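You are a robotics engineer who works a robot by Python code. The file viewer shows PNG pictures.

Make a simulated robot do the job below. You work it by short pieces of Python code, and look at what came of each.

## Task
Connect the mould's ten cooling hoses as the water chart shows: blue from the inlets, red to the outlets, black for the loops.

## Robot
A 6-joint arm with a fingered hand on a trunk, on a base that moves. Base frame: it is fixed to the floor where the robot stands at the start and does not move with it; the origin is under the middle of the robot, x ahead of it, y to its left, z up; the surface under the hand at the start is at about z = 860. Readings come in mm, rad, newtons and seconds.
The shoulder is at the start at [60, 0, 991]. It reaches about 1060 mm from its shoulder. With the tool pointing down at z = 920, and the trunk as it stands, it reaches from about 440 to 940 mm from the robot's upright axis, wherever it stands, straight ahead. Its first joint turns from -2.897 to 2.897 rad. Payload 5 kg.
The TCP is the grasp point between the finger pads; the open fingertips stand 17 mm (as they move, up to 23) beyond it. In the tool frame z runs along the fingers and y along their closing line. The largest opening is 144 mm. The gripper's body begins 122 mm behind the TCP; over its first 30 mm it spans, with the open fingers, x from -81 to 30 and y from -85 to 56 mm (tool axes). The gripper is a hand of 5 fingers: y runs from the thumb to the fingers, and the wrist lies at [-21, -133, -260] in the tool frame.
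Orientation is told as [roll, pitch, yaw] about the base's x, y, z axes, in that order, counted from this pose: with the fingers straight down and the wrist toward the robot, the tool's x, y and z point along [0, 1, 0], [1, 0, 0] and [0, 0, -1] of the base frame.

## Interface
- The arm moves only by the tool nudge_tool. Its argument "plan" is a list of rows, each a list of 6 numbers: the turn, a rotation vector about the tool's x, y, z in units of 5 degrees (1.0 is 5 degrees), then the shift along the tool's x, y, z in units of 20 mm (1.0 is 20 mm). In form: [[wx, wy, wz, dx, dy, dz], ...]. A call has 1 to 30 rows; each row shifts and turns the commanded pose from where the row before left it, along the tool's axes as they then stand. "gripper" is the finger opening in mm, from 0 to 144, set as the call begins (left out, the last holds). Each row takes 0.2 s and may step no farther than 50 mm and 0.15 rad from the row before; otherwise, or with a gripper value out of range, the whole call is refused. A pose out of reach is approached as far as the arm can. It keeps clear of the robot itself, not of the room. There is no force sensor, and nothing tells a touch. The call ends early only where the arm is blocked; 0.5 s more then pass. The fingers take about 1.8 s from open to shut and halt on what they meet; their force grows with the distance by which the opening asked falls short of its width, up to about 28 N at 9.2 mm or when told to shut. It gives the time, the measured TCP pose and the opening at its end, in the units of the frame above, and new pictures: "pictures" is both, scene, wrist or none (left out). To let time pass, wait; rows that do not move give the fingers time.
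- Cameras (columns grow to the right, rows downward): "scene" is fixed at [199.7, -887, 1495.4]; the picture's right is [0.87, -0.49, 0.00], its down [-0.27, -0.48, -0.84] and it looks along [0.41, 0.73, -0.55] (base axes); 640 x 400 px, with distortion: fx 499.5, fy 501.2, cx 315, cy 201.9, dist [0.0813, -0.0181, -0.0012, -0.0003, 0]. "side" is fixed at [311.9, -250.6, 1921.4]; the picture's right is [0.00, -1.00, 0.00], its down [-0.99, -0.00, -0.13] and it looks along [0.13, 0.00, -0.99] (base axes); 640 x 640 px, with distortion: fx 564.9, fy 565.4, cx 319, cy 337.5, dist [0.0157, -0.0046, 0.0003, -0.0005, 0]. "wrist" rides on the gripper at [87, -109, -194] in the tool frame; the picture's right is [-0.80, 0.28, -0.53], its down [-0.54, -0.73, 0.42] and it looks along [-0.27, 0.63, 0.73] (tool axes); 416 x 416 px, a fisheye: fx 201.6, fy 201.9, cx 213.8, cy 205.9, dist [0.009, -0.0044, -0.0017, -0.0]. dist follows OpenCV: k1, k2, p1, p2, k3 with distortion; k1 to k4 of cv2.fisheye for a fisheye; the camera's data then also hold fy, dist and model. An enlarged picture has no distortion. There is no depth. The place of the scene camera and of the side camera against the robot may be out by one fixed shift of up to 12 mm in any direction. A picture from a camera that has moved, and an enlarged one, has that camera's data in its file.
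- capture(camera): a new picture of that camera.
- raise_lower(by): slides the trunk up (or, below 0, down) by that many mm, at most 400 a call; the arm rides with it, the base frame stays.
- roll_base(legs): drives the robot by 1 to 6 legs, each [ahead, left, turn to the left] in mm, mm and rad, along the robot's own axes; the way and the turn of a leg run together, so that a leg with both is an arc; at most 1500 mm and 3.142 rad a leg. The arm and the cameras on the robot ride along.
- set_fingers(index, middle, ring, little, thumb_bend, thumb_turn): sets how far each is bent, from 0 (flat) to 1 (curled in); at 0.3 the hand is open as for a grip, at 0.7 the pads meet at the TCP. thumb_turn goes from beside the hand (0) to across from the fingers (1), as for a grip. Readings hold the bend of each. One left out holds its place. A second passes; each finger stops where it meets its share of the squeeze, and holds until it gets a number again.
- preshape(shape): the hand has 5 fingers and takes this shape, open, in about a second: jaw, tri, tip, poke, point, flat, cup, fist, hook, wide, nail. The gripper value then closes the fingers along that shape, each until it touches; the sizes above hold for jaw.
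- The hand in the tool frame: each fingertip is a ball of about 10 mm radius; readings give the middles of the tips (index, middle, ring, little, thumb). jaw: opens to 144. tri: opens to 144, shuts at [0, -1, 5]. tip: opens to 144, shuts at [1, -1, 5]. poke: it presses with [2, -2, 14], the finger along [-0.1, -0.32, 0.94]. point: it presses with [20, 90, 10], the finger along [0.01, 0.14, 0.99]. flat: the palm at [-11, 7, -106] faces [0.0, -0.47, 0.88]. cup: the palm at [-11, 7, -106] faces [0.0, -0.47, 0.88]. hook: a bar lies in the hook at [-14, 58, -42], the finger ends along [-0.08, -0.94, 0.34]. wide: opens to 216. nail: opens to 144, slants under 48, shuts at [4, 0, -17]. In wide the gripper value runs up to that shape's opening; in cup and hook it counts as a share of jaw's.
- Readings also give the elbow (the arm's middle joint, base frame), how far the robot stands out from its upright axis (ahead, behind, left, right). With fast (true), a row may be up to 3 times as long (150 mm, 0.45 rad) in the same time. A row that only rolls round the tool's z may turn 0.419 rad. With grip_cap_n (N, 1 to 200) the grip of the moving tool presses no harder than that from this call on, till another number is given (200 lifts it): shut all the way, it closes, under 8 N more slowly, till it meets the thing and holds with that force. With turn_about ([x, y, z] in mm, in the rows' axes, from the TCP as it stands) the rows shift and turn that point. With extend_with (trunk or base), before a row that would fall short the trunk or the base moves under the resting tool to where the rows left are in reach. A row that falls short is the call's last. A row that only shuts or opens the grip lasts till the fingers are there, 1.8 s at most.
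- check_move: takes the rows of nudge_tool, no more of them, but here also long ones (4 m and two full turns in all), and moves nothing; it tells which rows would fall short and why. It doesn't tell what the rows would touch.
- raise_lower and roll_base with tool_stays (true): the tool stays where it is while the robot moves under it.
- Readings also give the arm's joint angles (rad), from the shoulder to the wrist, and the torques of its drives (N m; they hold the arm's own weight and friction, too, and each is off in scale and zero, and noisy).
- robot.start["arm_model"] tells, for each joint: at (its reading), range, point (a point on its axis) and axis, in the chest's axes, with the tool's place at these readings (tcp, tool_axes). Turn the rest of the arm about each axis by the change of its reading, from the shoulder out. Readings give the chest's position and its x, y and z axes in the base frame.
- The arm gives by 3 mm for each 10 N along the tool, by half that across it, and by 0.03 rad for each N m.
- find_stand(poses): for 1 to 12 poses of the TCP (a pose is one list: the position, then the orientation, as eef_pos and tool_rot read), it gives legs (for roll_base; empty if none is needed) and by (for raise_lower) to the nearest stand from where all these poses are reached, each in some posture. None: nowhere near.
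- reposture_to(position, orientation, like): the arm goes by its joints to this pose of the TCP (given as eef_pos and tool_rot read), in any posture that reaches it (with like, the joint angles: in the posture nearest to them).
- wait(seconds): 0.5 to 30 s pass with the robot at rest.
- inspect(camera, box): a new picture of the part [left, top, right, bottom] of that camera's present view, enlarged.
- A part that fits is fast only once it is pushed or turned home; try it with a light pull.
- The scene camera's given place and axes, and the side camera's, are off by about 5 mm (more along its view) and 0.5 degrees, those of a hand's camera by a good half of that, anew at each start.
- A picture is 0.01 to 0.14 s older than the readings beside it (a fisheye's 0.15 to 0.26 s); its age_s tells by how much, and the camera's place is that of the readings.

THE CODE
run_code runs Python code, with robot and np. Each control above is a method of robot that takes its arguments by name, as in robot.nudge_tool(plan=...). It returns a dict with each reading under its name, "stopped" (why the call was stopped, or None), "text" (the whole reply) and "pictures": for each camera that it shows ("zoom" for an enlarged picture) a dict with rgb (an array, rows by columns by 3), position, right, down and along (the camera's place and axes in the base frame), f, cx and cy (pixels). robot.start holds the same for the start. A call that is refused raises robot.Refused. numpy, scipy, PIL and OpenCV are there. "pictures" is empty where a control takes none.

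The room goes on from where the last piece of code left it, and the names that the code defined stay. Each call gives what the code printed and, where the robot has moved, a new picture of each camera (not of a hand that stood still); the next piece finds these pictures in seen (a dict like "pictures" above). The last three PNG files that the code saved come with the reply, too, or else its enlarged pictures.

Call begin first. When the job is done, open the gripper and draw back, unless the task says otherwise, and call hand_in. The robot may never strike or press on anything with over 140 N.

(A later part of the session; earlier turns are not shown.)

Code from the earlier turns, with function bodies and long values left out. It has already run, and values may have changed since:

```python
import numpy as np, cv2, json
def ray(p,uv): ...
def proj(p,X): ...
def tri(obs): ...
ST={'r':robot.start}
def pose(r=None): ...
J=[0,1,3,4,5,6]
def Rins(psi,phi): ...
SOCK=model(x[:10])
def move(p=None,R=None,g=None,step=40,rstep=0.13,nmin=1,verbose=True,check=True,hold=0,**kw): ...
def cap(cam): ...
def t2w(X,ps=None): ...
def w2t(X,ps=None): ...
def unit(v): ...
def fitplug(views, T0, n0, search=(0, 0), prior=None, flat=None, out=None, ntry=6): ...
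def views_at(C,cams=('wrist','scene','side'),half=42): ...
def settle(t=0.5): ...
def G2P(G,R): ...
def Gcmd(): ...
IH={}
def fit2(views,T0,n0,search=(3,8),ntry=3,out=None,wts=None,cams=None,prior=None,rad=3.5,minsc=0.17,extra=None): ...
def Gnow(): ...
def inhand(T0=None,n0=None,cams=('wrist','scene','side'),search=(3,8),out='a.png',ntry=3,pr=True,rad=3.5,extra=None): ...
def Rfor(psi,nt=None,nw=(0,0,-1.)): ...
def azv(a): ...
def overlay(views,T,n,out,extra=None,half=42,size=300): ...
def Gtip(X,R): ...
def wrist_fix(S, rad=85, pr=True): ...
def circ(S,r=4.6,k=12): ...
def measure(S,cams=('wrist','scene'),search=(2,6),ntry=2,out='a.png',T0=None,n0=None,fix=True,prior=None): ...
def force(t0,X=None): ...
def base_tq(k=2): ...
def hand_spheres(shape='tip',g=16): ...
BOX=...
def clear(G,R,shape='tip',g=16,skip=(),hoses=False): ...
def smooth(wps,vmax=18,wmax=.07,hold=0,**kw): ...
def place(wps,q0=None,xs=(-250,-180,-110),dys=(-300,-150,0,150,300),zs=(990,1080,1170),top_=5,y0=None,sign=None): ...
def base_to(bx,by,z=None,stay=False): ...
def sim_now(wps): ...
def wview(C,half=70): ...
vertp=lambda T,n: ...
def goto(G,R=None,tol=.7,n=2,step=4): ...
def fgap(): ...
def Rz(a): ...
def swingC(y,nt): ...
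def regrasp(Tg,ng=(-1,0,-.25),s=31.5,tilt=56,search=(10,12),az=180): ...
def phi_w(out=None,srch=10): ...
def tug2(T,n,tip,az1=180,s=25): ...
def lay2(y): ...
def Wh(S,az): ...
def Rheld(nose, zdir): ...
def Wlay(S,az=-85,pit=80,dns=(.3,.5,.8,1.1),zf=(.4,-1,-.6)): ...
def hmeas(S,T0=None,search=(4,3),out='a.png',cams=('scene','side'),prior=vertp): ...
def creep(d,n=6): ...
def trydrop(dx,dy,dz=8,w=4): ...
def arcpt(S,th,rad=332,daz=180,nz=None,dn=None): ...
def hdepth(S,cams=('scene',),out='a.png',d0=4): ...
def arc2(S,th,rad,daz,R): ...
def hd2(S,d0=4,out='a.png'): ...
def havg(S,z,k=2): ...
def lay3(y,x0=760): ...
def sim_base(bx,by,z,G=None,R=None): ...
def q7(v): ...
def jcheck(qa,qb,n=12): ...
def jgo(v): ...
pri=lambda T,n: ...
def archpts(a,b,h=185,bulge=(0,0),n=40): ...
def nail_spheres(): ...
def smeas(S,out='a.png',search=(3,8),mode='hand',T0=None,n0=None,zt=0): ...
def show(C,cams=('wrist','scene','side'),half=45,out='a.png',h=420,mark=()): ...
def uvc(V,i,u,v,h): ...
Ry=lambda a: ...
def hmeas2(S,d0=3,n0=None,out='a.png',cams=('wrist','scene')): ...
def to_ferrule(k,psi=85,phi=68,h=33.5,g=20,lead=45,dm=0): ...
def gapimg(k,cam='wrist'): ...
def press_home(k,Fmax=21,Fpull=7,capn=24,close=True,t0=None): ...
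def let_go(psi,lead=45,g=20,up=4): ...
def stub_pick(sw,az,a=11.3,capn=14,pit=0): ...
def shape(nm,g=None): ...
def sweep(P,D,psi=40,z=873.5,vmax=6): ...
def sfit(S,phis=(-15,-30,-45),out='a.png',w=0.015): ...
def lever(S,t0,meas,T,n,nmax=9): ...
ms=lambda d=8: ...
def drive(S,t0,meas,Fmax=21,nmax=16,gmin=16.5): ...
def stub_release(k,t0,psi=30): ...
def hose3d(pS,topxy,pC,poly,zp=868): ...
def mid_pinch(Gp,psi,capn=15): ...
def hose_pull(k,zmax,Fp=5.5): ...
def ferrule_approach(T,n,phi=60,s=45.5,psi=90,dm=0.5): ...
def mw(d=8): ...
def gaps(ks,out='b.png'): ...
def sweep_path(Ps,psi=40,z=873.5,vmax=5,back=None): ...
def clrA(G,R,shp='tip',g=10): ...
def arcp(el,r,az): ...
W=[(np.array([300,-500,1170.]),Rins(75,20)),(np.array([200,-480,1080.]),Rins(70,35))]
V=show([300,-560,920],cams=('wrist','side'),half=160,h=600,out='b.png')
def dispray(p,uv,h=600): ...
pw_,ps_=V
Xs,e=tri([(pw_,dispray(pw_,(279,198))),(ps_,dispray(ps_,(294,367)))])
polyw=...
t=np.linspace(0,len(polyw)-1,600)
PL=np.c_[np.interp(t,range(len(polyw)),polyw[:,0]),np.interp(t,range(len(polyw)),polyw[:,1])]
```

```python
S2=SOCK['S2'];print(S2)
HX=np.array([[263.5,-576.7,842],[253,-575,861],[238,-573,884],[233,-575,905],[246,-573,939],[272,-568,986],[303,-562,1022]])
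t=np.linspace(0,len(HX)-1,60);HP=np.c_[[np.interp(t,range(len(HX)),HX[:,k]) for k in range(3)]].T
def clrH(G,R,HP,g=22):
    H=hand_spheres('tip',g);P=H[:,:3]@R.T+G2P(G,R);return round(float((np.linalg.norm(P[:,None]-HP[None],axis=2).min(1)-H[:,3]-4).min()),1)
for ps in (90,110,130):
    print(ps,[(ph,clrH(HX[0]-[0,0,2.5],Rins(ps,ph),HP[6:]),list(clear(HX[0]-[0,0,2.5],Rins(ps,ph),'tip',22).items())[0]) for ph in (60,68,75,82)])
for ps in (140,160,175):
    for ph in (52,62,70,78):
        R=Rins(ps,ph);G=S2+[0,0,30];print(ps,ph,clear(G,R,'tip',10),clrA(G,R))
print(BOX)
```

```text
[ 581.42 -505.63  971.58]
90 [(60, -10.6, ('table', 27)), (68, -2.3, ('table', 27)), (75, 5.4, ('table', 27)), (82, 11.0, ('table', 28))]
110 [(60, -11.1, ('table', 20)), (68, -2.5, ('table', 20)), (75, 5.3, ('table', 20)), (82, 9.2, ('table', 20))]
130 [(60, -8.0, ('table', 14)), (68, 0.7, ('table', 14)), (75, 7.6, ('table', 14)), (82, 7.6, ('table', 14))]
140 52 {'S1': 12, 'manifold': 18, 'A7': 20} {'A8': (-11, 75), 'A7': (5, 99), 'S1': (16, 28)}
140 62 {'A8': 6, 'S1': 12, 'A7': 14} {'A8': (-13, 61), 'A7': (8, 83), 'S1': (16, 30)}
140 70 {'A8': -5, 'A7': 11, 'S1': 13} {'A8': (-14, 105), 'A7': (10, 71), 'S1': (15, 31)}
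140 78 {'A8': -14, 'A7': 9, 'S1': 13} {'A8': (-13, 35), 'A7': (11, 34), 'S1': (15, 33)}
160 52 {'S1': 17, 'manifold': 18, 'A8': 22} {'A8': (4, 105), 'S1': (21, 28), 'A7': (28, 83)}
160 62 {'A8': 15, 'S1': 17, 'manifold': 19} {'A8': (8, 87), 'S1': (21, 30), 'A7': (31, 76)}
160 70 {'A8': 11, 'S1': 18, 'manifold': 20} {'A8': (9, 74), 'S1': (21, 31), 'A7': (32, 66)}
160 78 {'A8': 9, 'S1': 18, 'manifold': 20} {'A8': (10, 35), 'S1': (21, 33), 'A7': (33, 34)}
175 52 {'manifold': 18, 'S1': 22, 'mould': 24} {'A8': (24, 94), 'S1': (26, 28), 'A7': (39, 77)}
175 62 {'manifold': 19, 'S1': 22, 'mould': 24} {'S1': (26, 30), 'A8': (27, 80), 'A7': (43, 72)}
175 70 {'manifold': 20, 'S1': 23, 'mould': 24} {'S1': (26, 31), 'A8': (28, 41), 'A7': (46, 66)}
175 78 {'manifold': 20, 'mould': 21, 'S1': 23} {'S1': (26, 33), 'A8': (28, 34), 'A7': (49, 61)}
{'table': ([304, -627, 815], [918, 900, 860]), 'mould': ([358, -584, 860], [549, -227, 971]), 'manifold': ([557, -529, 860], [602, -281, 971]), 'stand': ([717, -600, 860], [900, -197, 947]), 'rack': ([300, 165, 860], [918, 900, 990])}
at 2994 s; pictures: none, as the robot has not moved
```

```python
print(np.array(ST['r']['joint angles'])[J])
Gt=HX[0]-[0,0,2.5]
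for ps in (90,110):
    print('pick',ps);Wp=[(np.array([200,-520,1000.]),Rins(75,45)),(Gt+azv(ps+90)*40,Rins(ps,74)),(Gt,Rins(ps,74)),(Gt+[0,0,200],Rins(ps,74))]
    res=place(Wp,xs=(-260,-200),dys=(-100,0,100,200,300),zs=(990,1080,1175),top_=4)
for ph in (62,74):
    print('S2',ph);Wq=[(np.array([330,-650,1050.]),Rins(110,ph)),(np.array([450,-690,1060.]),Rins(135,ph)),(np.array([560,-620,1060.]),Rins(160,ph)),(S2+[0,0,60],Rins(165,ph)),(S2+[0,0,28],Rins(165,ph))]
    res=place(Wq,xs=(-200,-120,-40),dys=(-100,0,100,200,300),zs=(1080,1175),top_=4)
```

```text
[ 1.07 -0.1   2.32 -1.79 -1.43  0.56]
pick 90
  0.46 base(-260,-220,1080) m0.46 s6 1.57 [ 1.09  0.13  2.1  -1.66 -1.5   0.37] [ 1.16  0.49  1.8  -1.26 -1.96  0.06]
  0.42 base(-260,-220,990) m0.42 s6 1.69 [ 1.09  0.02  2.   -1.65 -1.66  0.63] [ 1.16  0.36  1.74 -1.2  -2.05  0.28]
  0.41 base(-260,-220,1175) m0.41 s6 1.47 [ 1.09  0.31  2.16 -1.64 -1.36  0.1 ] [ 1.16  0.66  1.81 -1.3  -1.88 -0.15]
  0.39 base(-200,-220,1080) m0.39 s6 1.65 [ 1.22  0.07  2.18 -1.69 -1.61  0.34] [ 1.26  0.44  1.88 -1.29 -2.06  0.05]
pick 110
  0.43 base(-260,-220,1080) m0.43 s6 1.65 [ 1.09  0.13  2.1  -1.66 -1.5   0.37] [ 1.12  0.72  1.42 -1.15 -2.43  0.39]
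  0.41 base(-260,-220,1175) m0.41 s6 1.53 [ 1.09  0.31  2.16 -1.64 -1.36  0.1 ] [ 1.12  0.87  1.42 -1.29 -2.29  0.15]
  0.35 base(-200,-220,1080) m0.35 s6 1.73 [ 1.22  0.07  2.18 -1.69 -1.61  0.34] [ 1.21  0.66  1.52 -1.16 -2.52  0.37]
  0.33 base(-200,-220,1175) m0.33 s6 1.58 [ 1.22  0.26  2.23 -1.69 -1.44  0.06] [ 1.21  0.81  1.53 -1.34 -2.34  0.11]
S2 62
  0.11 base(-40,-550,1175) m0.11 s6 1.93 [ 1.12  0.13  2.46 -1.69 -1.86 -0.22] [ 0.31  0.94  1.25 -1.46 -2.39  0.31]
  0.02 base(-120,-650,1080) m0.02 s6 1.86 [ 0.73 -0.2   2.49 -1.45 -1.77  0.12] [ 0.15  1.    0.89 -1.15 -2.54  0.77]
  0.02 base(-120,-650,1175) m0.02 s6 1.70 [ 0.73  0.06  2.55 -1.47 -1.61 -0.25] [ 0.15  1.13  0.91 -1.31 -2.38  0.53]
  -1.00 base(-200,-750,1080) m-1.00 s6 0.00 [ 0.32 -0.14  2.44 -1.35 -1.39  0.05] [ 0.17  1.34  0.14 -0.55 -2.86  1.61]
S2 74
  -1.00 base(-200,-750,1080) m-1.00 s6 0.00 [ 0.37 -0.08  2.53 -1.13 -1.52 -0.25] [ 0.12  1.33  0.3  -0.69 -2.72  1.15]
  -1.00 base(-200,-750,1175) m-1.00 s6 0.00 [ 0.37  0.22  2.54 -1.03 -1.54 -0.57] [ 0.12  1.55  0.13 -0.74 -2.68  1.07]
  -1.00 base(-200,-650,1080) m-1.00 s6 0.00 [ 0.64  0.05  2.39 -1.24 -1.75 -0.16] [ 0.36  1.52  0.03  0.17 -2.61  2.06]
  -1.00 base(-200,-650,1175) m-1.00 s6 0.00 [ 0.64  0.31  2.4  -1.23 -1.68 -0.46] [ 0.36  1.64  0.03  0.11 -2.68  1.95]
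at 2994 s; pictures: none, as the robot has not moved
```

```python
for ps in (20,35,45,55,65):
    print(ps,[(ph,clrH(Gt,Rins(ps,ph),HP[6:]),list(clear(Gt,Rins(ps,ph),'tip',22).items())[0]) for ph in (48,54,60)])
for ph in (48,54):
  for pe in (150,160):
    print('S2',ph,pe);Wq=[(np.array([330,-650,1050.]),Rins(100,ph)),(np.array([450,-690,1060.]),Rins(130,ph)),(np.array([560,-620,1060.]),Rins(pe,ph)),(S2+[0,0,60],Rins(pe,ph)),(S2+[0,0,28],Rins(pe,ph))]
    res=place(Wq,xs=(-130,-90,-40),dys=(50,100,150,200),zs=(1175,),top_=3)
```

```text
20 [(48, 1.1, ('table', 0)), (54, 5.7, ('table', -2)), (60, 6.1, ('table', -1))]
35 [(48, -3.6, ('table', 13)), (54, 2.0, ('table', 13)), (60, 6.9, ('table', 13))]
45 [(48, -6.6, ('table', 14)), (54, -1.9, ('table', 14)), (60, 5.2, ('table', 14))]
55 [(48, -9.6, ('table', 16)), (54, -5.8, ('table', 16)), (60, 1.5, ('table', 16))]
65 [(48, -10.8, ('table', 19)), (54, -8.9, ('table', 19)), (60, -1.5, ('table', 18))]
S2 48 150
  0.25 base(-40,-450,1175) m0.25 s6 1.89 [ 1.17  0.14  2.26 -1.79 -1.79  0.09] [ 0.45  0.82  1.33 -1.69 -2.16  0.37]
  0.24 base(-90,-500,1175) m0.24 s6 1.77 [ 0.99  0.09  2.32 -1.72 -1.66  0.1 ] [ 0.35  0.9   1.19 -1.63 -2.14  0.46]
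  0.20 base(-130,-550,1175) m0.20 s6 1.66 [ 0.82  0.05  2.37 -1.66 -1.53  0.11] [ 0.26  0.98  1.06 -1.58 -2.12  0.55]
S2 48 160
  0.14 base(-40,-500,1175) m0.14 s6 1.81 [ 1.11  0.03  2.4  -1.77 -1.73  0.07] [ 0.34  0.86  1.26 -1.67 -2.26  0.4 ]
  0.12 base(-90,-550,1175) m0.12 s6 1.69 [ 0.91 -0.01  2.44 -1.69 -1.58  0.09] [ 0.25  0.97  1.08 -1.58 -2.28  0.54]
  0.10 base(-130,-600,1175) m0.10 s6 1.57 [ 0.72 -0.03  2.47 -1.62 -1.44  0.1 ] [ 0.17  1.07  0.88 -1.5  -2.31  0.67]
S2 54 150
  0.21 base(-90,-500,1175) m0.21 s6 1.80 [ 1.04  0.12  2.35 -1.66 -1.69 -0.03] [ 0.38  0.92  1.21 -1.55 -2.17  0.39]
  0.19 base(-40,-450,1175) m0.19 s6 1.93 [ 1.22  0.18  2.28 -1.73 -1.82 -0.02] [ 0.48  0.85  1.34 -1.61 -2.2   0.3 ]
  0.16 base(-130,-550,1175) m0.16 s6 1.69 [ 0.87  0.08  2.41 -1.58 -1.57 -0.04] [ 0.29  0.99  1.09 -1.51 -2.14  0.46]
S2 54 160
  0.07 base(-90,-550,1175) m0.07 s6 1.72 [ 0.96  0.02  2.48 -1.63 -1.62 -0.05] [ 0.28  0.99  1.09 -1.5  -2.31  0.47]
  0.05 base(-130,-600,1175) m0.05 s6 1.60 [ 0.76 -0.01  2.51 -1.53 -1.48 -0.06] [ 0.2   1.09  0.9  -1.43 -2.32  0.59]
  0.04 base(-40,-500,1175) m0.04 s6 1.85 [ 1.17  0.07  2.42 -1.72 -1.76 -0.06] [ 0.37  0.89  1.27 -1.58 -2.31  0.35]
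at 2994 s; pictures: none, as the robot has not moved
```

```python
C=HX[0]-[0,0,24]
Wv=[(np.array([170,-470,980.]),Rins(50,40)),(np.array([205,-470,875.]),Rins(22,45)),(np.array([180,-535,865.]),Rins(62,50)),(Gt+azv(130)*35+[0,0,8],Rins(40,55)),(Gt,Rins(40,55)),(Gt+[0,0,200],Rins(70,55))]
print([ (clrH(*w,HP),clear(*w,'tip',27)) for w in Wv])
print(sim_now(Wv))
res=place(Wv,xs=(-260,-200),dys=(-100,0,100,200,300),zs=(990,1080,1175),top_=5)
```

```text
[(114.0, {'table': 156, 'mould': 161, 'B8': 228}), (93.3, {'table': 67, 'mould': 110, 'B8': 186}), (58.4, {'table': 100, 'mould': 154, 'B8': 221}), (18.7, {'table': 34, 'mould': 89, 'B8': 155}), (1.2, {'table': 11, 'mould': 69, 'B8': 135}), (19.6, {'mould': 97, 'B8': 133, 'table': 170})]
sim margin -1.00 s6 0.00 [ 1.12 -0.14  2.57 -1.47 -1.03  0.05]
False
  0.02 base(-260,-170,1175) m0.02 s6 0.86 [ 1.07  0.14  2.42 -1.46 -1.    0.07] [ 1.12  0.47  1.88 -1.48 -1.42  0.09]
  0.01 base(-260,-170,990) m0.01 s6 0.38 [ 1.07 -0.22  2.25 -1.76 -1.22  0.76] [ 1.12  0.23  1.73 -1.52 -1.61  0.56]
  -1.00 base(-260,-270,990) m-1.00 s6 0.00 [ 0.88 -0.49  2.46 -1.82 -1.08  0.88] [ 0.75 -0.51  2.57 -1.81 -0.73  0.8 ]
  -1.00 base(-260,-170,1080) m-1.00 s6 0.00 [ 1.07 -0.08  2.37 -1.65 -1.09  0.44] [ 0.72  0.09  2.57 -0.39 -0.65 -0.58]
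  -1.00 base(-200,-270,990) m-1.00 s6 0.00 [ 1.08 -0.61  2.53 -1.78 -1.31  0.88] [ 0.95 -0.68  2.57 -1.82 -0.96  0.85]
at 2994 s; pictures: none, as the robot has not moved
```

```python
res=place(Wv,xs=(-260,-200),dys=(300,400,500,600),zs=(900,990,1080,1175),top_=6)
print('right');res=place(Wv,xs=(-260,),dys=(-500,-400,-300,-200),zs=(900,990,1080,1175),top_=4)
print(ST['r']['text'])
```

```text
0.48 base(-260,30,1175) m0.48 s6 0.79 [ 1.25  0.53  1.83 -1.66 -1.2   0.33] [ 1.24  0.95  1.06 -1.51 -1.71  0.5 ]
  0.47 base(-260,30,990) m0.47 s6 0.64 [ 1.25  0.28  1.69 -1.74 -1.44  0.8 ] [ 1.24  0.82  0.82 -1.42 -1.94  0.93]
  0.45 base(-260,30,1080) m0.45 s6 0.69 [ 1.25  0.38  1.79 -1.72 -1.31  0.57] [ 1.24  0.86  0.99 -1.48 -1.82  0.7 ]
  0.40 base(-200,30,1175) m0.40 s6 0.87 [ 1.36  0.5   1.89 -1.68 -1.28  0.3 ] [ 1.33  0.89  1.16 -1.51 -1.78  0.45]
  0.40 base(-200,30,990) m0.40 s6 0.75 [ 1.36  0.24  1.74 -1.73 -1.54  0.76] [ 1.33  0.75  0.95 -1.39 -2.02  0.89]
  0.37 base(-200,30,1080) m0.37 s6 0.78 [ 1.36  0.34  1.84 -1.72 -1.4   0.53] [ 1.33  0.79  1.1  -1.46 -1.89  0.65]
right
  0.33 base(-260,-970,1175) m0.33 s6 0.72 [-1.25  0.52  1.85  2.05 -0.93 -1.74] [-0.98  0.25  2.23  1.21 -0.72 -1.62]
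  0.10 base(-260,-870,1175) m0.10 s6 0.67 [-1.17  0.33  2.16  1.85 -0.85 -1.6 ] [-0.81  0.07  2.47  0.9  -0.67 -1.43]
  -1.00 base(-260,-770,1175) m-1.00 s6 0.00 [-1.06  0.14  2.44  1.64 -0.78 -1.49] [-0.94  0.53  2.57  0.99 -1.2  -0.78]
time_s: 2993.7
eef_pos: [198.2, -478.6, 1084.6]
tool_rot: [-0.611, -0.002, 1.224]
grip_width: 26.5
shape: tip
bend: [0.62, 0.93, 0.95, 0.96, 0.62, 1.0]
fingertips: [[0.5, 22.4, 6.5], [-11.8, -4.9, -66.3], [-34.5, -9.9, -78.2], [-51.4, -11.2, -88.1], [0.3, -25.1, 4.1]]
joint angles: [1.072, -0.099, 0.0, 2.323, -1.792, -1.433, 0.559]
joint torques: [1.82, -11.72, 0.11, -13.39, 2.01, -0.17, -0.21]
elbow: [-139.1, -252.6, 1528.6]
trunk travel left (down, up): [-582.0, 8.0]
robot x, y, heading: [-201.3, -248.6, 0.005]
stands out: [441.0, 319.0, 319.0, 370.0]
chest position: [-200.1, -250.4, 1173.7]
chest axes: [[1.0, 0.0024, -0.0001], [-0.0024, 1.0, 0.0002], [0.0001, -0.0002, 1.0]]
at 2994 s; pictures: none, as the robot has not moved
```

```python
base_to(-255,-40,1175)
assert sim_now(Wv)
smooth(Wv[:2],vmax=28,wmax=.08);settle(1);v1=wview(C,50);smooth(Wv[2:3],vmax=25,wmax=.08);settle(.5);v2=wview(C,50);vs=views_at(C,('side',),half=45)[0]
T,n,sc=fit2([v1,v2],C-[0,0,24],[0,0,-1],search=(7,4),ntry=4,prior=vertp,wts=[1,1]);print('wrist only',T,n,sc)
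T,n,sc=fit2([v1,v2,vs],T,n,search=(1,2),ntry=1,out='a.png',prior=vertp,wts=[1,1,1]);print('with side',T,n,sc)
```

```text
base [-255.6, -41.2, -0.009] None [1.072, -0.099, 0.0, 2.323, -1.792, -1.431, 0.559]
chest [-251.7, -41.1, 1171.7] G [ 145.58 -275.7  1079.73] q [ 1.07 -0.1   2.32 -1.79 -1.43  0.56]
sim margin 0.28 s6 0.85 [ 1.21  0.74  1.43 -1.52 -1.6   0.32]
wrist only [ 262.44 -573.38  798.94] [ 0.01 -0.01 -1.  ] ([0.25, 0.4], [0.1, 0.1])
with side [ 263.62 -575.14  798.54] [ 0.   -0.01 -1.  ] ([0.25, 0.4, 0.35], [0.5, 1.5, 1.9])
at 3006 s; pictures: scene, wrist, side, a.png
```

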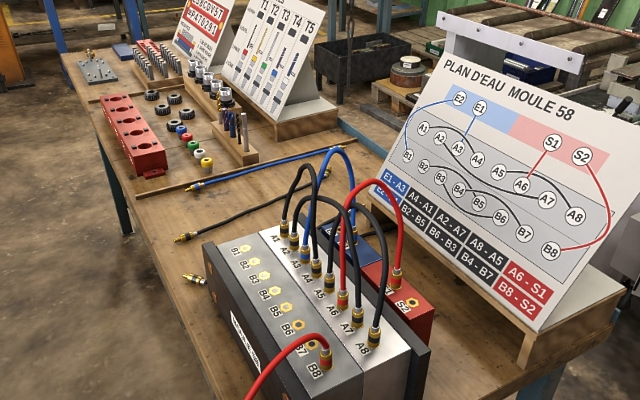

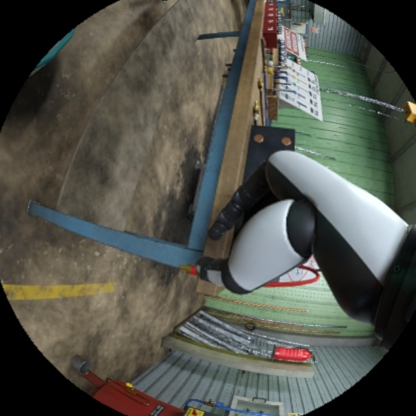

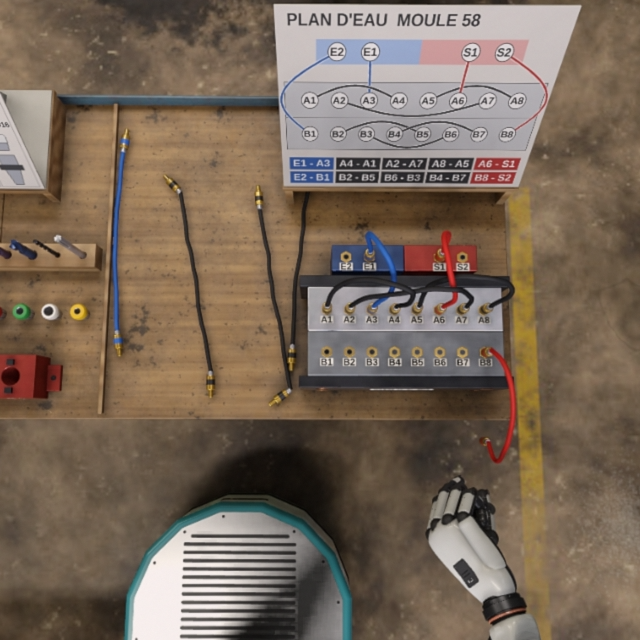

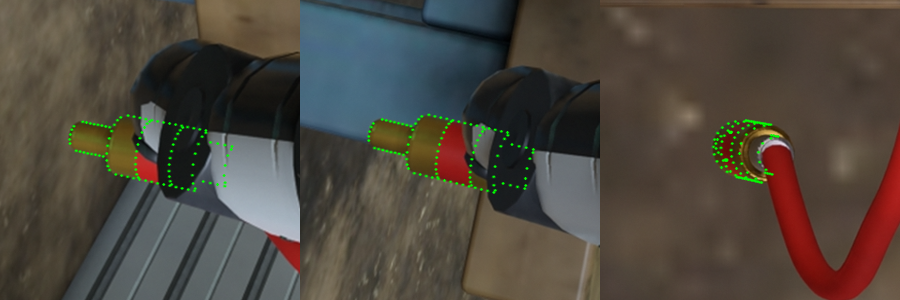

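```python
T=np.array([262.8,-573.9,798.8]);n=np.array([0,0,-1.])
W=[(np.array([190,-500,870.]),Rins(42,54))];assert sim_now(W);smooth(W,vmax=20,wmax=.08)
V=ferrule_approach(T,n,phi=56,psi=40)
```

```text
sim margin 0.44 s6 1.13 [ 1.21  0.69  2.13 -1.   -1.13 -0.5 ]
sim margin 0.62 s6 1.06 [ 1.12  0.89  1.82 -0.95 -1.06 -0.44]
err [ 1.92 -1.24 -0.38] [-0.2  0.6 -0.3] [-0.8  1.2 -0.2]
Traceback (most recent call last):
  File "code331", line 5, in ferrule_approach
    IH['T']=w2t(T);IH['n']=n@pose()[1];f=ST['r']['fingertips'];return show(Gnow()+[0,0,-8],half=32,h=480,mark=[t2w(f[0]),t2w(f[4]),T-46*n])
                                                                      ~~~~^^^^^^^^^^^^^^^^^^^^^^^^^^^^^^^^^^^^^^^^^^^^^^^^^^^^^^^^^^^^^^^^^
  File "code277", line 5, in show
    V=views_at(np.array(C,float),cams,half=half);ims=[]
  File "code17", line 79, in views_at
    out.append(corr(zoom(cam,[max(0,u[0]-hx),max(0,u[1]-h),min(W,u[0]+hx),min(H,u[1]+h)]),CC[cam]))
                    ~~~~^^^^^^^^^^^^^^^^^^^^^^^^^^^^^^^^^^^^^^^^^^^^^^^^^^^^^^^^^^^^^^^^^
  File "code2", line 3, in zoom
    r=robot.inspect(camera=cam,box=[int(b) for b in box]); p=r['pictures']['zoom']
Refused: 472 is not a number from 0 to 400
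at 3015 s; pictures: scene, wrist, side, 4613_zoom.png
```

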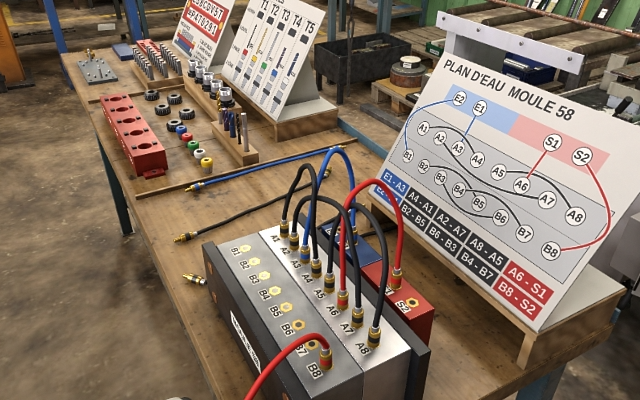

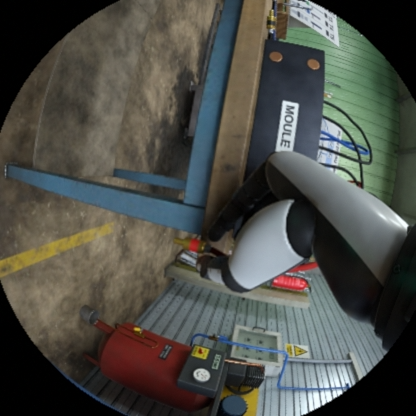

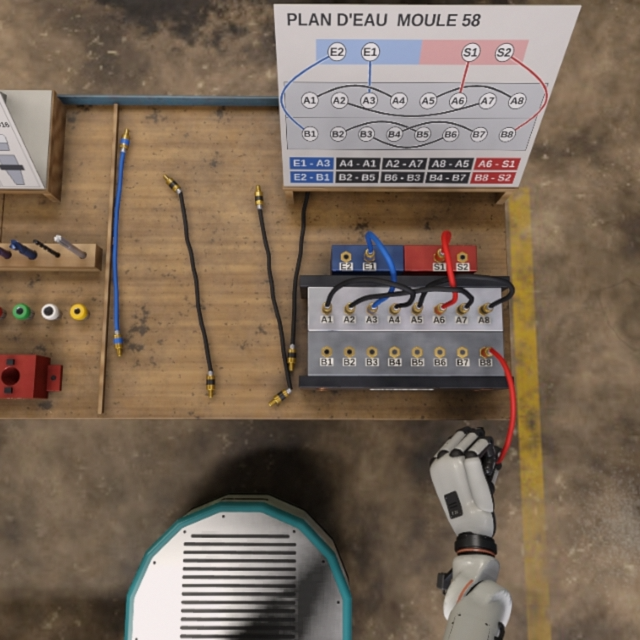

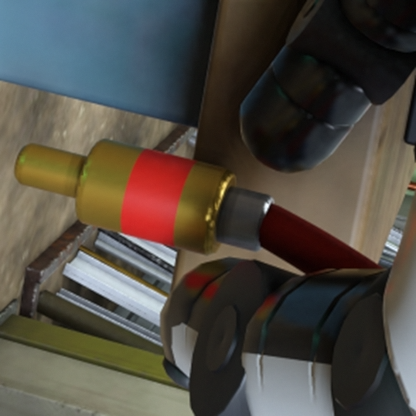

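```python
R=Rins(40,56);m=azv(130);Gf=T-45.5*n+R[:,1]*.8-m*.5
print(goto(Gf,R,tol=.6,n=2));settle(1)
V=views_at(T-26*n,('wrist',),half=36)
T1,n1,sc=fitplug(V,T,n,search=(3,4),ntry=3,prior=lambda T_,n_:vertp(T_,n_)+0.002*np.sum((T_-T)**2),out='b.png');print(T1-T,n1,sc)
f=ST['r']['fingertips'];print('ferrule-G in tool',(T1-45.5*n1-Gnow())@pose()[1],'pre',(T-45.5*n-Gnow())@pose()[1],f[0],f[4])
V=show(Gnow()+[0,0,-8],cams=('wrist','side'),half=32,h=480,mark=[t2w(f[0]),t2w(f[4]),T-45.5*n])
```

```text
[-0.78 -1.34  1.32]
[ 0.82 -0.56 -1.  ] [-0.01  0.   -1.  ] [0.57]
ferrule-G in tool [-1.03 -1.49  0.76] pre [-1.15 -2.05 -0.86] [1.4, 21.1, 5.9] [-0.1, -22.9, 4.0]
at 3018 s; pictures: scene, wrist, side, b.png, a.png
```

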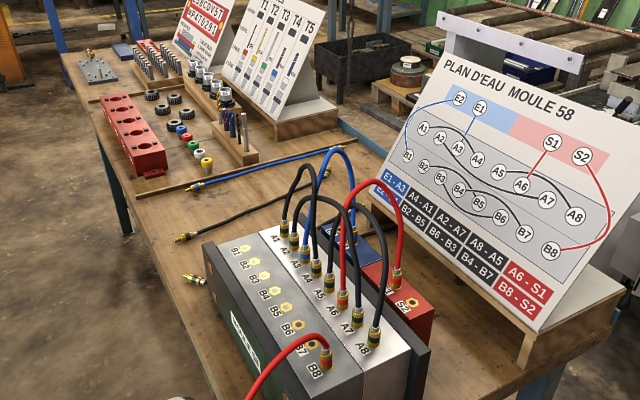

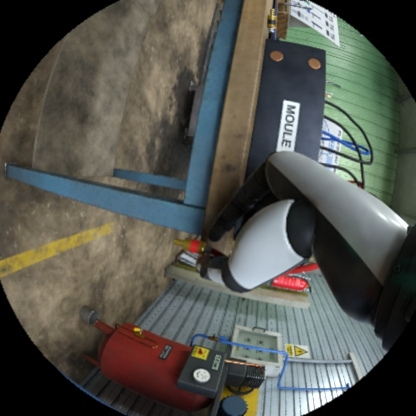

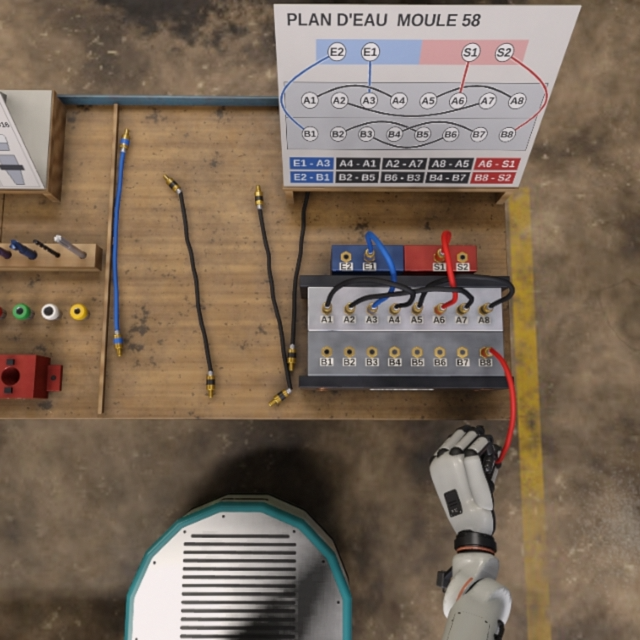

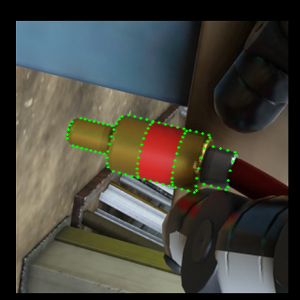

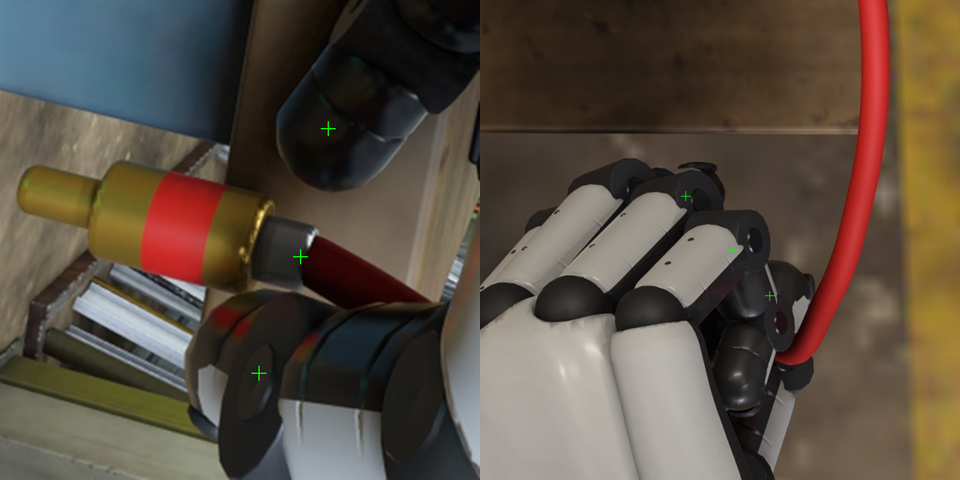

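```python
creep(pose()[1]@np.array([-1.,0,.5]),n=2);settle(.5)
move(g=0,verbose=False,hold=3,grip_cap_n=6);move(g=0,verbose=False,hold=2,grip_cap_n=20);print(fgap())
IH['T']=w2t(T1);IH['n']=n@pose()[1]
W=[(Gcmd()+[-12,-5,40],None),(np.array([245,-590,940.]),Rins(52,56)),(np.array([255,-600,1020.]),Rins(70,56))];assert sim_now(W);smooth(W,vmax=10,wmax=.05);settle(.8);print(fgap())
T,n=inhand(cams=('wrist',),search=(3,8))
```

```text
26.198664088078996
sim margin 0.71 s6 1.06 [ 1.24  0.81  1.36 -1.51 -1.63  0.3 ]
26.198664088078996
tip [ 256.6  -603.32  970.46] n [-0.11 -0.06 -0.99] ([0.58], [0]) | tool T [39.55 -2.16 35.97] n [ 0.87 -0.1   0.49] phi 60.6 s 48.3 off [-3.08  5.6   6.62] w 0.0
at 3027 s; pictures: scene, wrist, side, a.png
```

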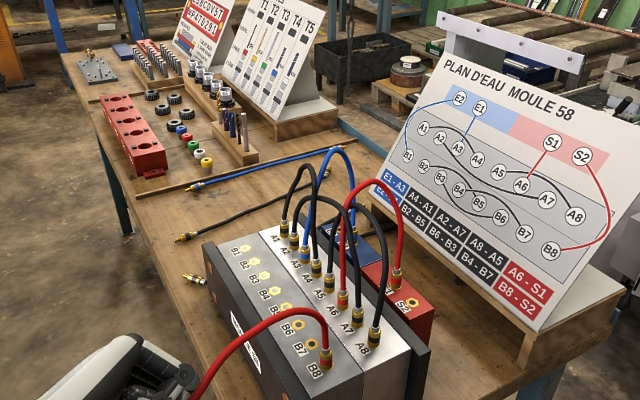

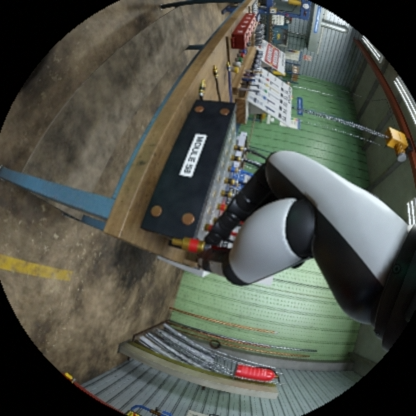

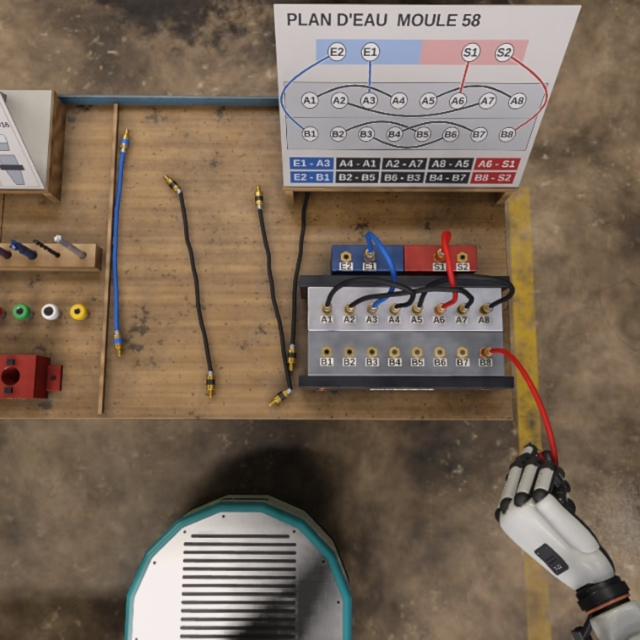

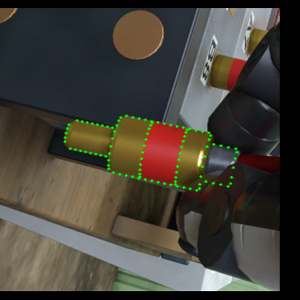

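```python
IH['T']=np.array([40.5,-4.5,28.]);IH['n']=unit([.86,-.08,.5])
W=[(np.array([285,-650,1040.]),Rins(80,56))];assert sim_now(W);smooth(W,vmax=12,wmax=.05)
assert sim_base(-200,-290,1175);base_to(-200,-290,1175,stay=True)
W=[(np.array([345,-690,1050.]),Rins(95,56)),(np.array([420,-700,1060.]),Rins(112,56))];print(sim_now(W))
print(fgap())
```

```text
sim margin 0.34 s6 2.01 [ 1.22  1.15  0.69 -1.41 -2.01  0.71]
base sim margin 0.30 s6 1.60 [ 1.16  0.44  1.94 -1.53 -1.6   0.06]
base [-197.7, -289.1, 0.005] None [1.176, 0.436, 0.0, 1.944, -1.532, -1.616, 0.07]
chest [-195.0, -293.1, 1172.3] G [ 284.16 -654.89 1040.54] q [ 1.18  0.44  1.94 -1.53 -1.62  0.07]
sim margin 0.43 s6 1.74 [ 0.98  1.08  0.78 -1.28 -2.4   0.78]
True
25.815499220429576
at 3036 s; pictures: scene, wrist, side
```

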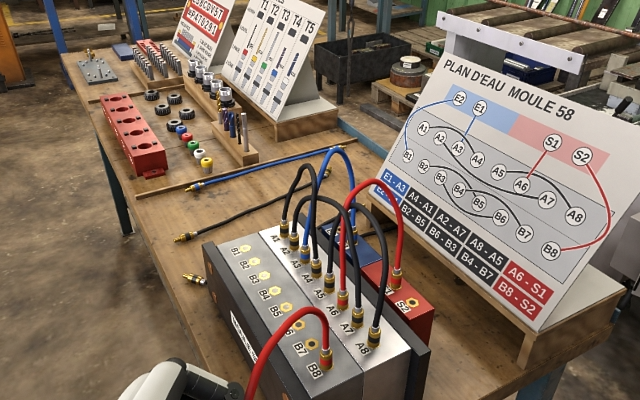

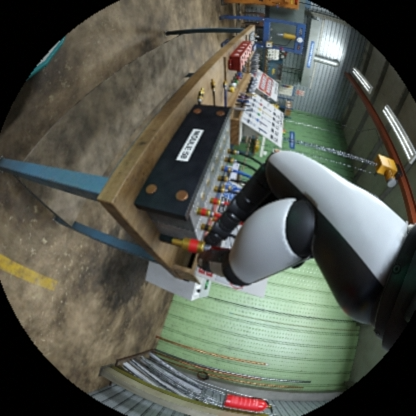

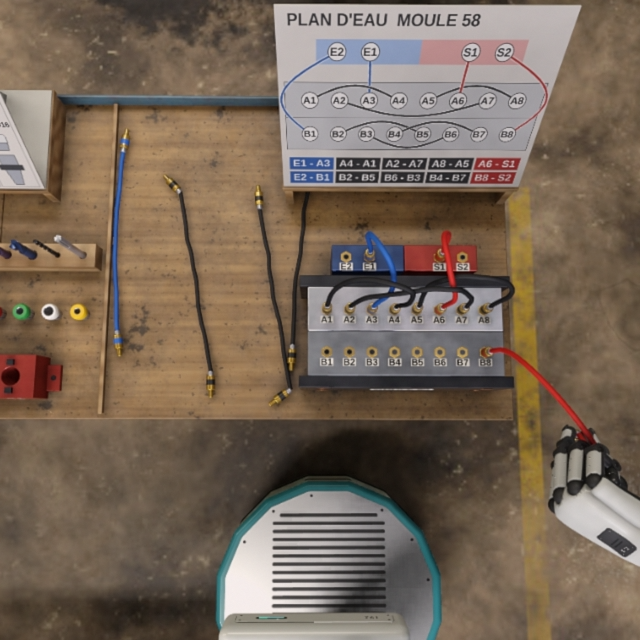

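```python
W=[(np.array([350,-670,1055.]),Rins(95,56)),(np.array([430,-675,1065.]),Rins(115,56))];assert sim_now(W);smooth(W,vmax=12,wmax=.05)
assert sim_base(-80,-490,1175);base_to(-80,-490,1175,stay=True)
S=S2;Rf=Rfor(152)
W=[(np.array([520,-650,1065.]),Rins(135,56)),(Gtip(S+[-5,-70,35],Rf),Rf)];print(sim_now(W+[(Gtip(S+[0,0,12],Rf),Rf),(Gtip(S+[0,0,-18],Rf),Rf)]))
print([(clear(*w,'tip',10),clrA(*w)) for w in W+[(Gtip(S+[0,0,-14],Rf),Rf)]])
smooth(W,vmax=12,wmax=.05);settle(.8);print(fgap())
T,n=inhand(cams=('wrist','scene','side'),search=(4,8))
```

```text
sim margin 0.44 s6 1.73 [ 0.94  1.06  0.8  -1.28 -2.42  0.79]
base sim margin 0.42 s6 1.91 [ 0.89  0.41  1.91 -1.62 -1.91  0.13]
base [-79.0, -492.9, -0.002] None [0.89, 0.408, 0.0, 1.913, -1.614, -1.923, 0.136]
chest [-77.1, -491.6, 1173.2] G [ 434.85 -675.85 1062.72] q [ 0.89  0.41  1.91 -1.61 -1.92  0.14]
sim margin 0.13 s6 2.05 [ 0.41  0.99  1.16 -1.38 -2.37  0.48]
True
[({'mould': 96, 'A8': 102, 'B8': 126}, {'A8': (87, 160), 'B8': (99, 139), 'A7': (125, 160)}), ({'A8': 73, 'mould': 74, 'manifold': 79}, {'A8': (44, 128), 'A7': (77, 128), 'S1': (86, 83)}), ({'S1': 16, 'A8': 17, 'manifold': 20}, {'A8': (-1, 67), 'S1': (18, 34), 'A7': (24, 56)})]
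26.741353742845558
tip [ 583.03 -573.39 1007.21] n [ 0.06  0.04 -1.  ] ([0.49, 0.06, 0.28], [0.4, 0.0, 1.1]) | tool T [37.94 -9.45 32.83] n [ 0.82 -0.11  0.56] phi 56.0 s 46.1 off [-0.34  1.34  0.76] w 0.0
at 3051 s; pictures: scene, wrist, side, a.png
```

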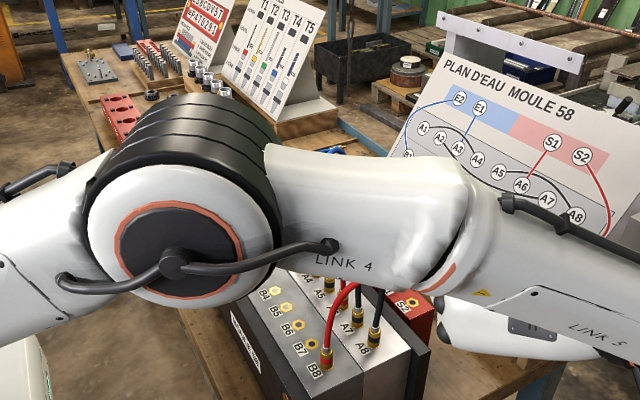

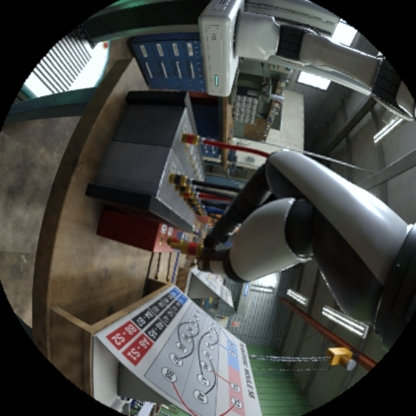

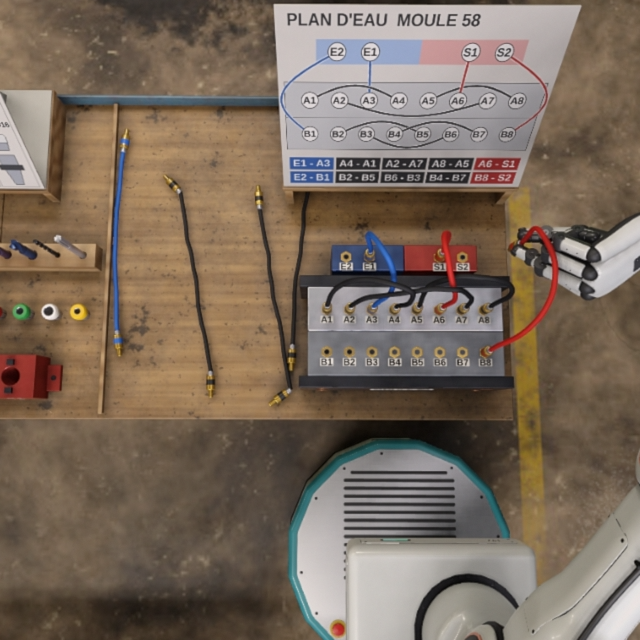

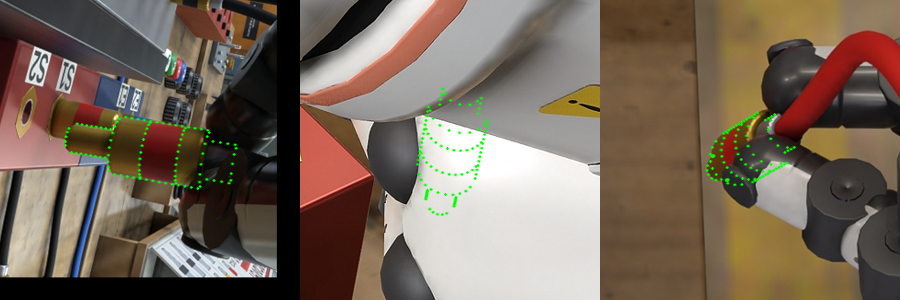

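```python
Rf=Rfor(152)
W=[(Gtip(S+[0,-25,18],Rf),Rf),(Gtip(S+[0,0,10],Rf),Rf)];assert sim_now(W+[(Gtip(S+[0,0,-18],Rf),Rf)]);smooth(W,vmax=8,wmax=.04);settle(.8)
T,n=measure(S,cams=('wrist','side'),fix=False)
V=show(S+[0,0,12],cams=('wrist','side'),half=30,h=480,out='b.png',mark=[S])
```

```text
sim margin 0.34 s6 2.38 [ 0.4   0.97  1.16 -1.4  -2.38  0.55]
tip-socket [-0.57 -0.77  9.93] n [ 0.01 -0.01 -1.  ] tilt 0.9 ([0.47, 0.12], [0.0, 0.0]) | tool T [38.2  -9.39 33.65] n [ 0.83 -0.12  0.55] w 0.0
at 3056 s; pictures: scene, wrist, side, a.png, b.png
```

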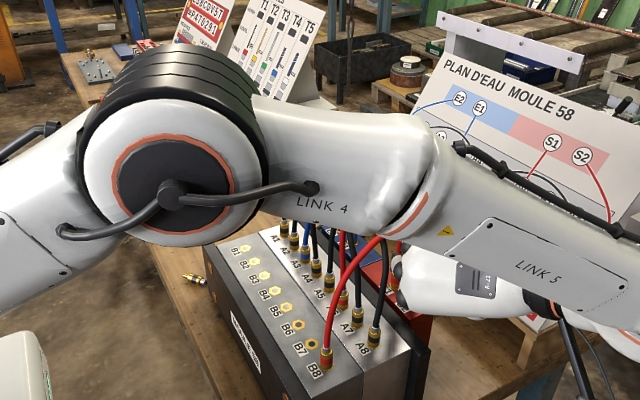

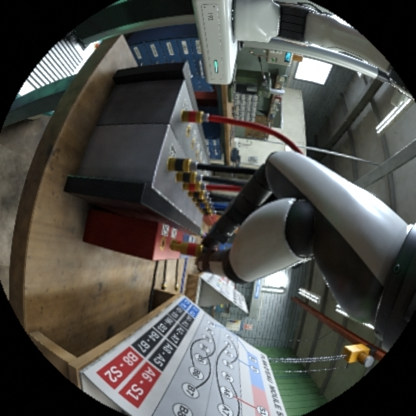

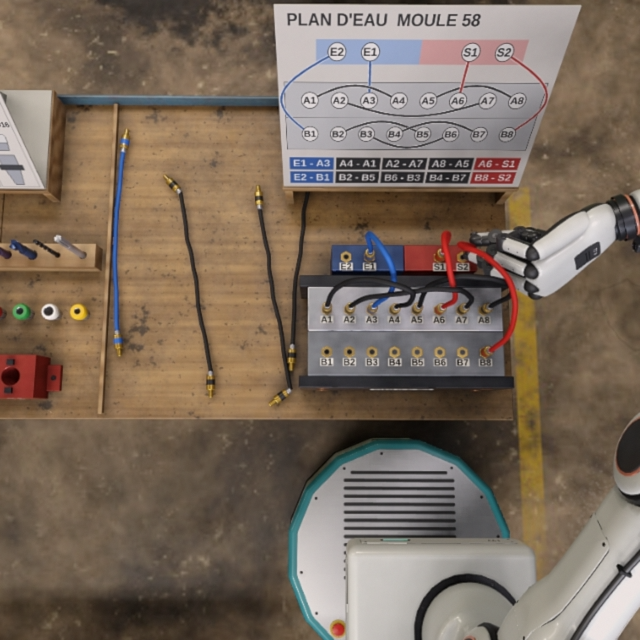

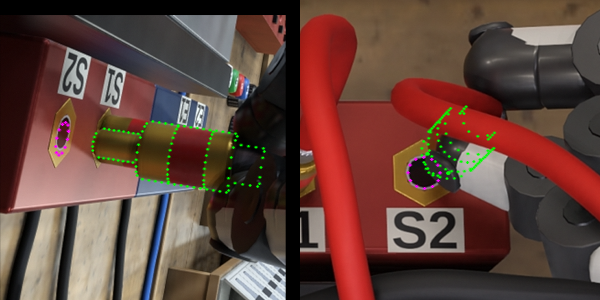

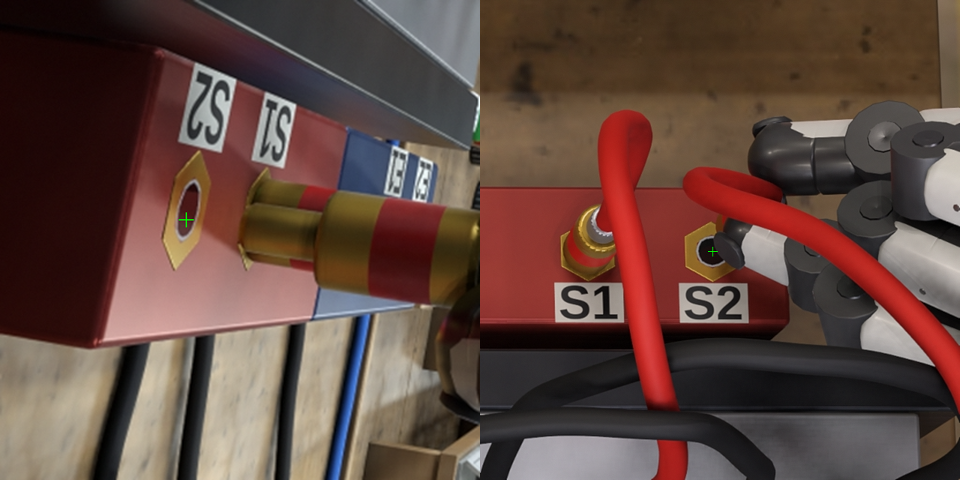

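```python
def wmeas(S,sh=None,out='a.png',T0=None,inh=0.01):
    pm,Rm=pose();sh=wrist_fix(S,rad=20) if sh is None else sh
    T0=t2w(IH['T']) if T0 is None else T0;n0=Rm@IH['n'];V=views_at(T0-16*n0,('wrist',),half=38);p=V[0];p['position']=p['position']+sh;p['_pos0']=p['position'].copy()
    c=t2w(PIV)+sh;v=unit(c-p['position'])
    T,n,sc=fitplug(V,T0+sh,n0,search=(2,5),ntry=2,prior=lambda T,n:inh*((T-46*n-c)@v)**2+2*((n-n0)@v)**2);overlay(V,T,n,out,circ(S),size=450)
    IH['T']=w2t(T-sh);IH['n']=n@Rm;IH['sc']=sc;print('tip-S',np.round(T-S,1),'lean',np.round(-n[:2],3),sc,'gap %.1f'%fgap());return T,n,sh
PIV=IH['T']-46*IH['n'];print(PIV)
PIV=np.array([0.2,-3.2,6.5])
T,n,sh=wmeas(S)
creep(S+[0,0,3.5]-T,n=5);settle(.8);T,n,sh=wmeas(S)
```

```text
[ 0.15 -3.74  8.41]
wrist fix 1 [1.56 0.01 0.08] res [0.03]
tip-S [ 1.  -1.2 10.2] lean [-0.01 -0.  ] [0.46] gap 25.6
wrist fix 1 [-0.47 -0.25 -0.82] res [0.02]
tip-S [ 0.7 -0.1  2.2] lean [-0.01  0.01] [0.45] gap 25.6
at 3058 s; pictures: scene, wrist, side, a.png
```

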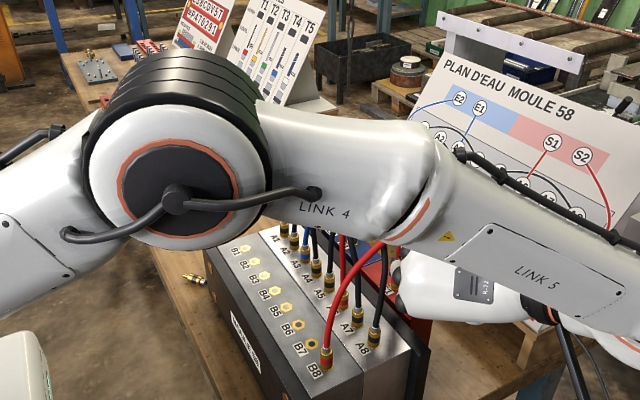

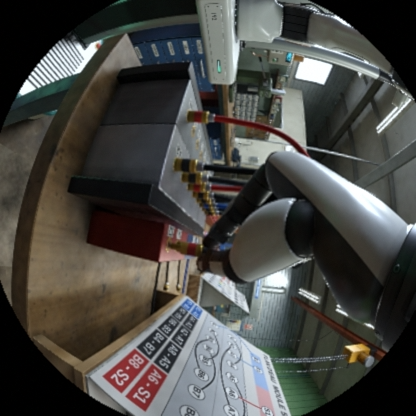

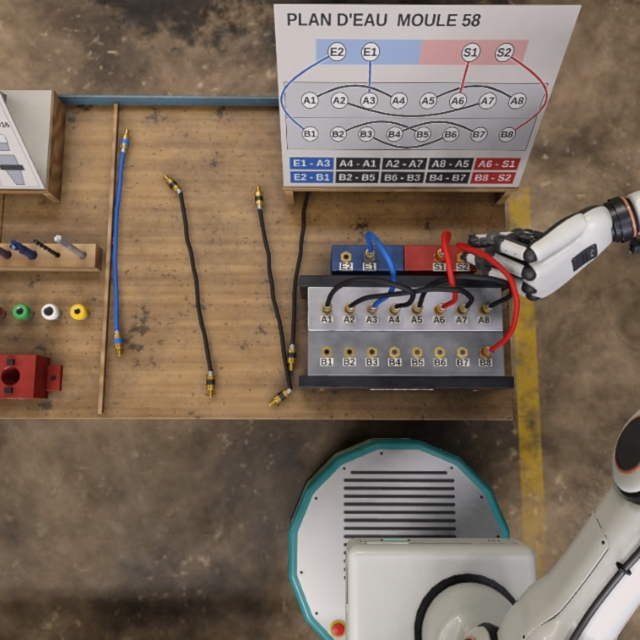

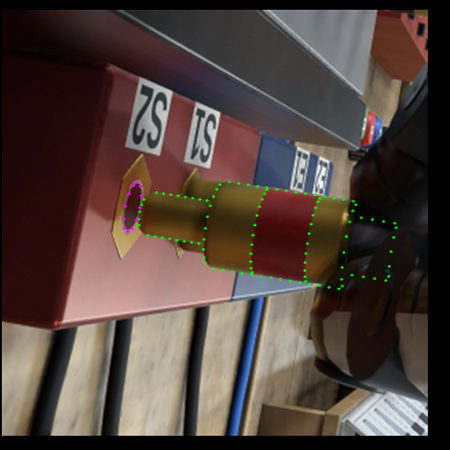

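```python
creep([-.8,0,0],n=2);settle(.5);t0=base_tq()
for i in range(3):
    creep([0,0,-2.4],n=2);settle(.5);F=force(t0);print(np.round(F,1),np.round(Gnow()-S,1))
    if F[2]>3.5: break
T,n=hmeas2(S,d0=4,cams=('wrist',))
V=show(S+[0,0,12],cams=('wrist',),half=30,h=480,out='b.png',mark=[S])
```

```text
[-0.1  0.2  0. ] [-1.2 -3.1 47. ]
[-0.  -0.2  0.2] [-0.7 -2.4 44.8]
[ 0.2 -0.2  2.2] [-0.4 -3.1 43.3]
tip-S [-0.4  0.1 -3.6] top leans [-0.02 -0.12] ([0.43], [0]) gap 25.6
at 3063 s; pictures: scene, wrist, side, a.png, b.png
```

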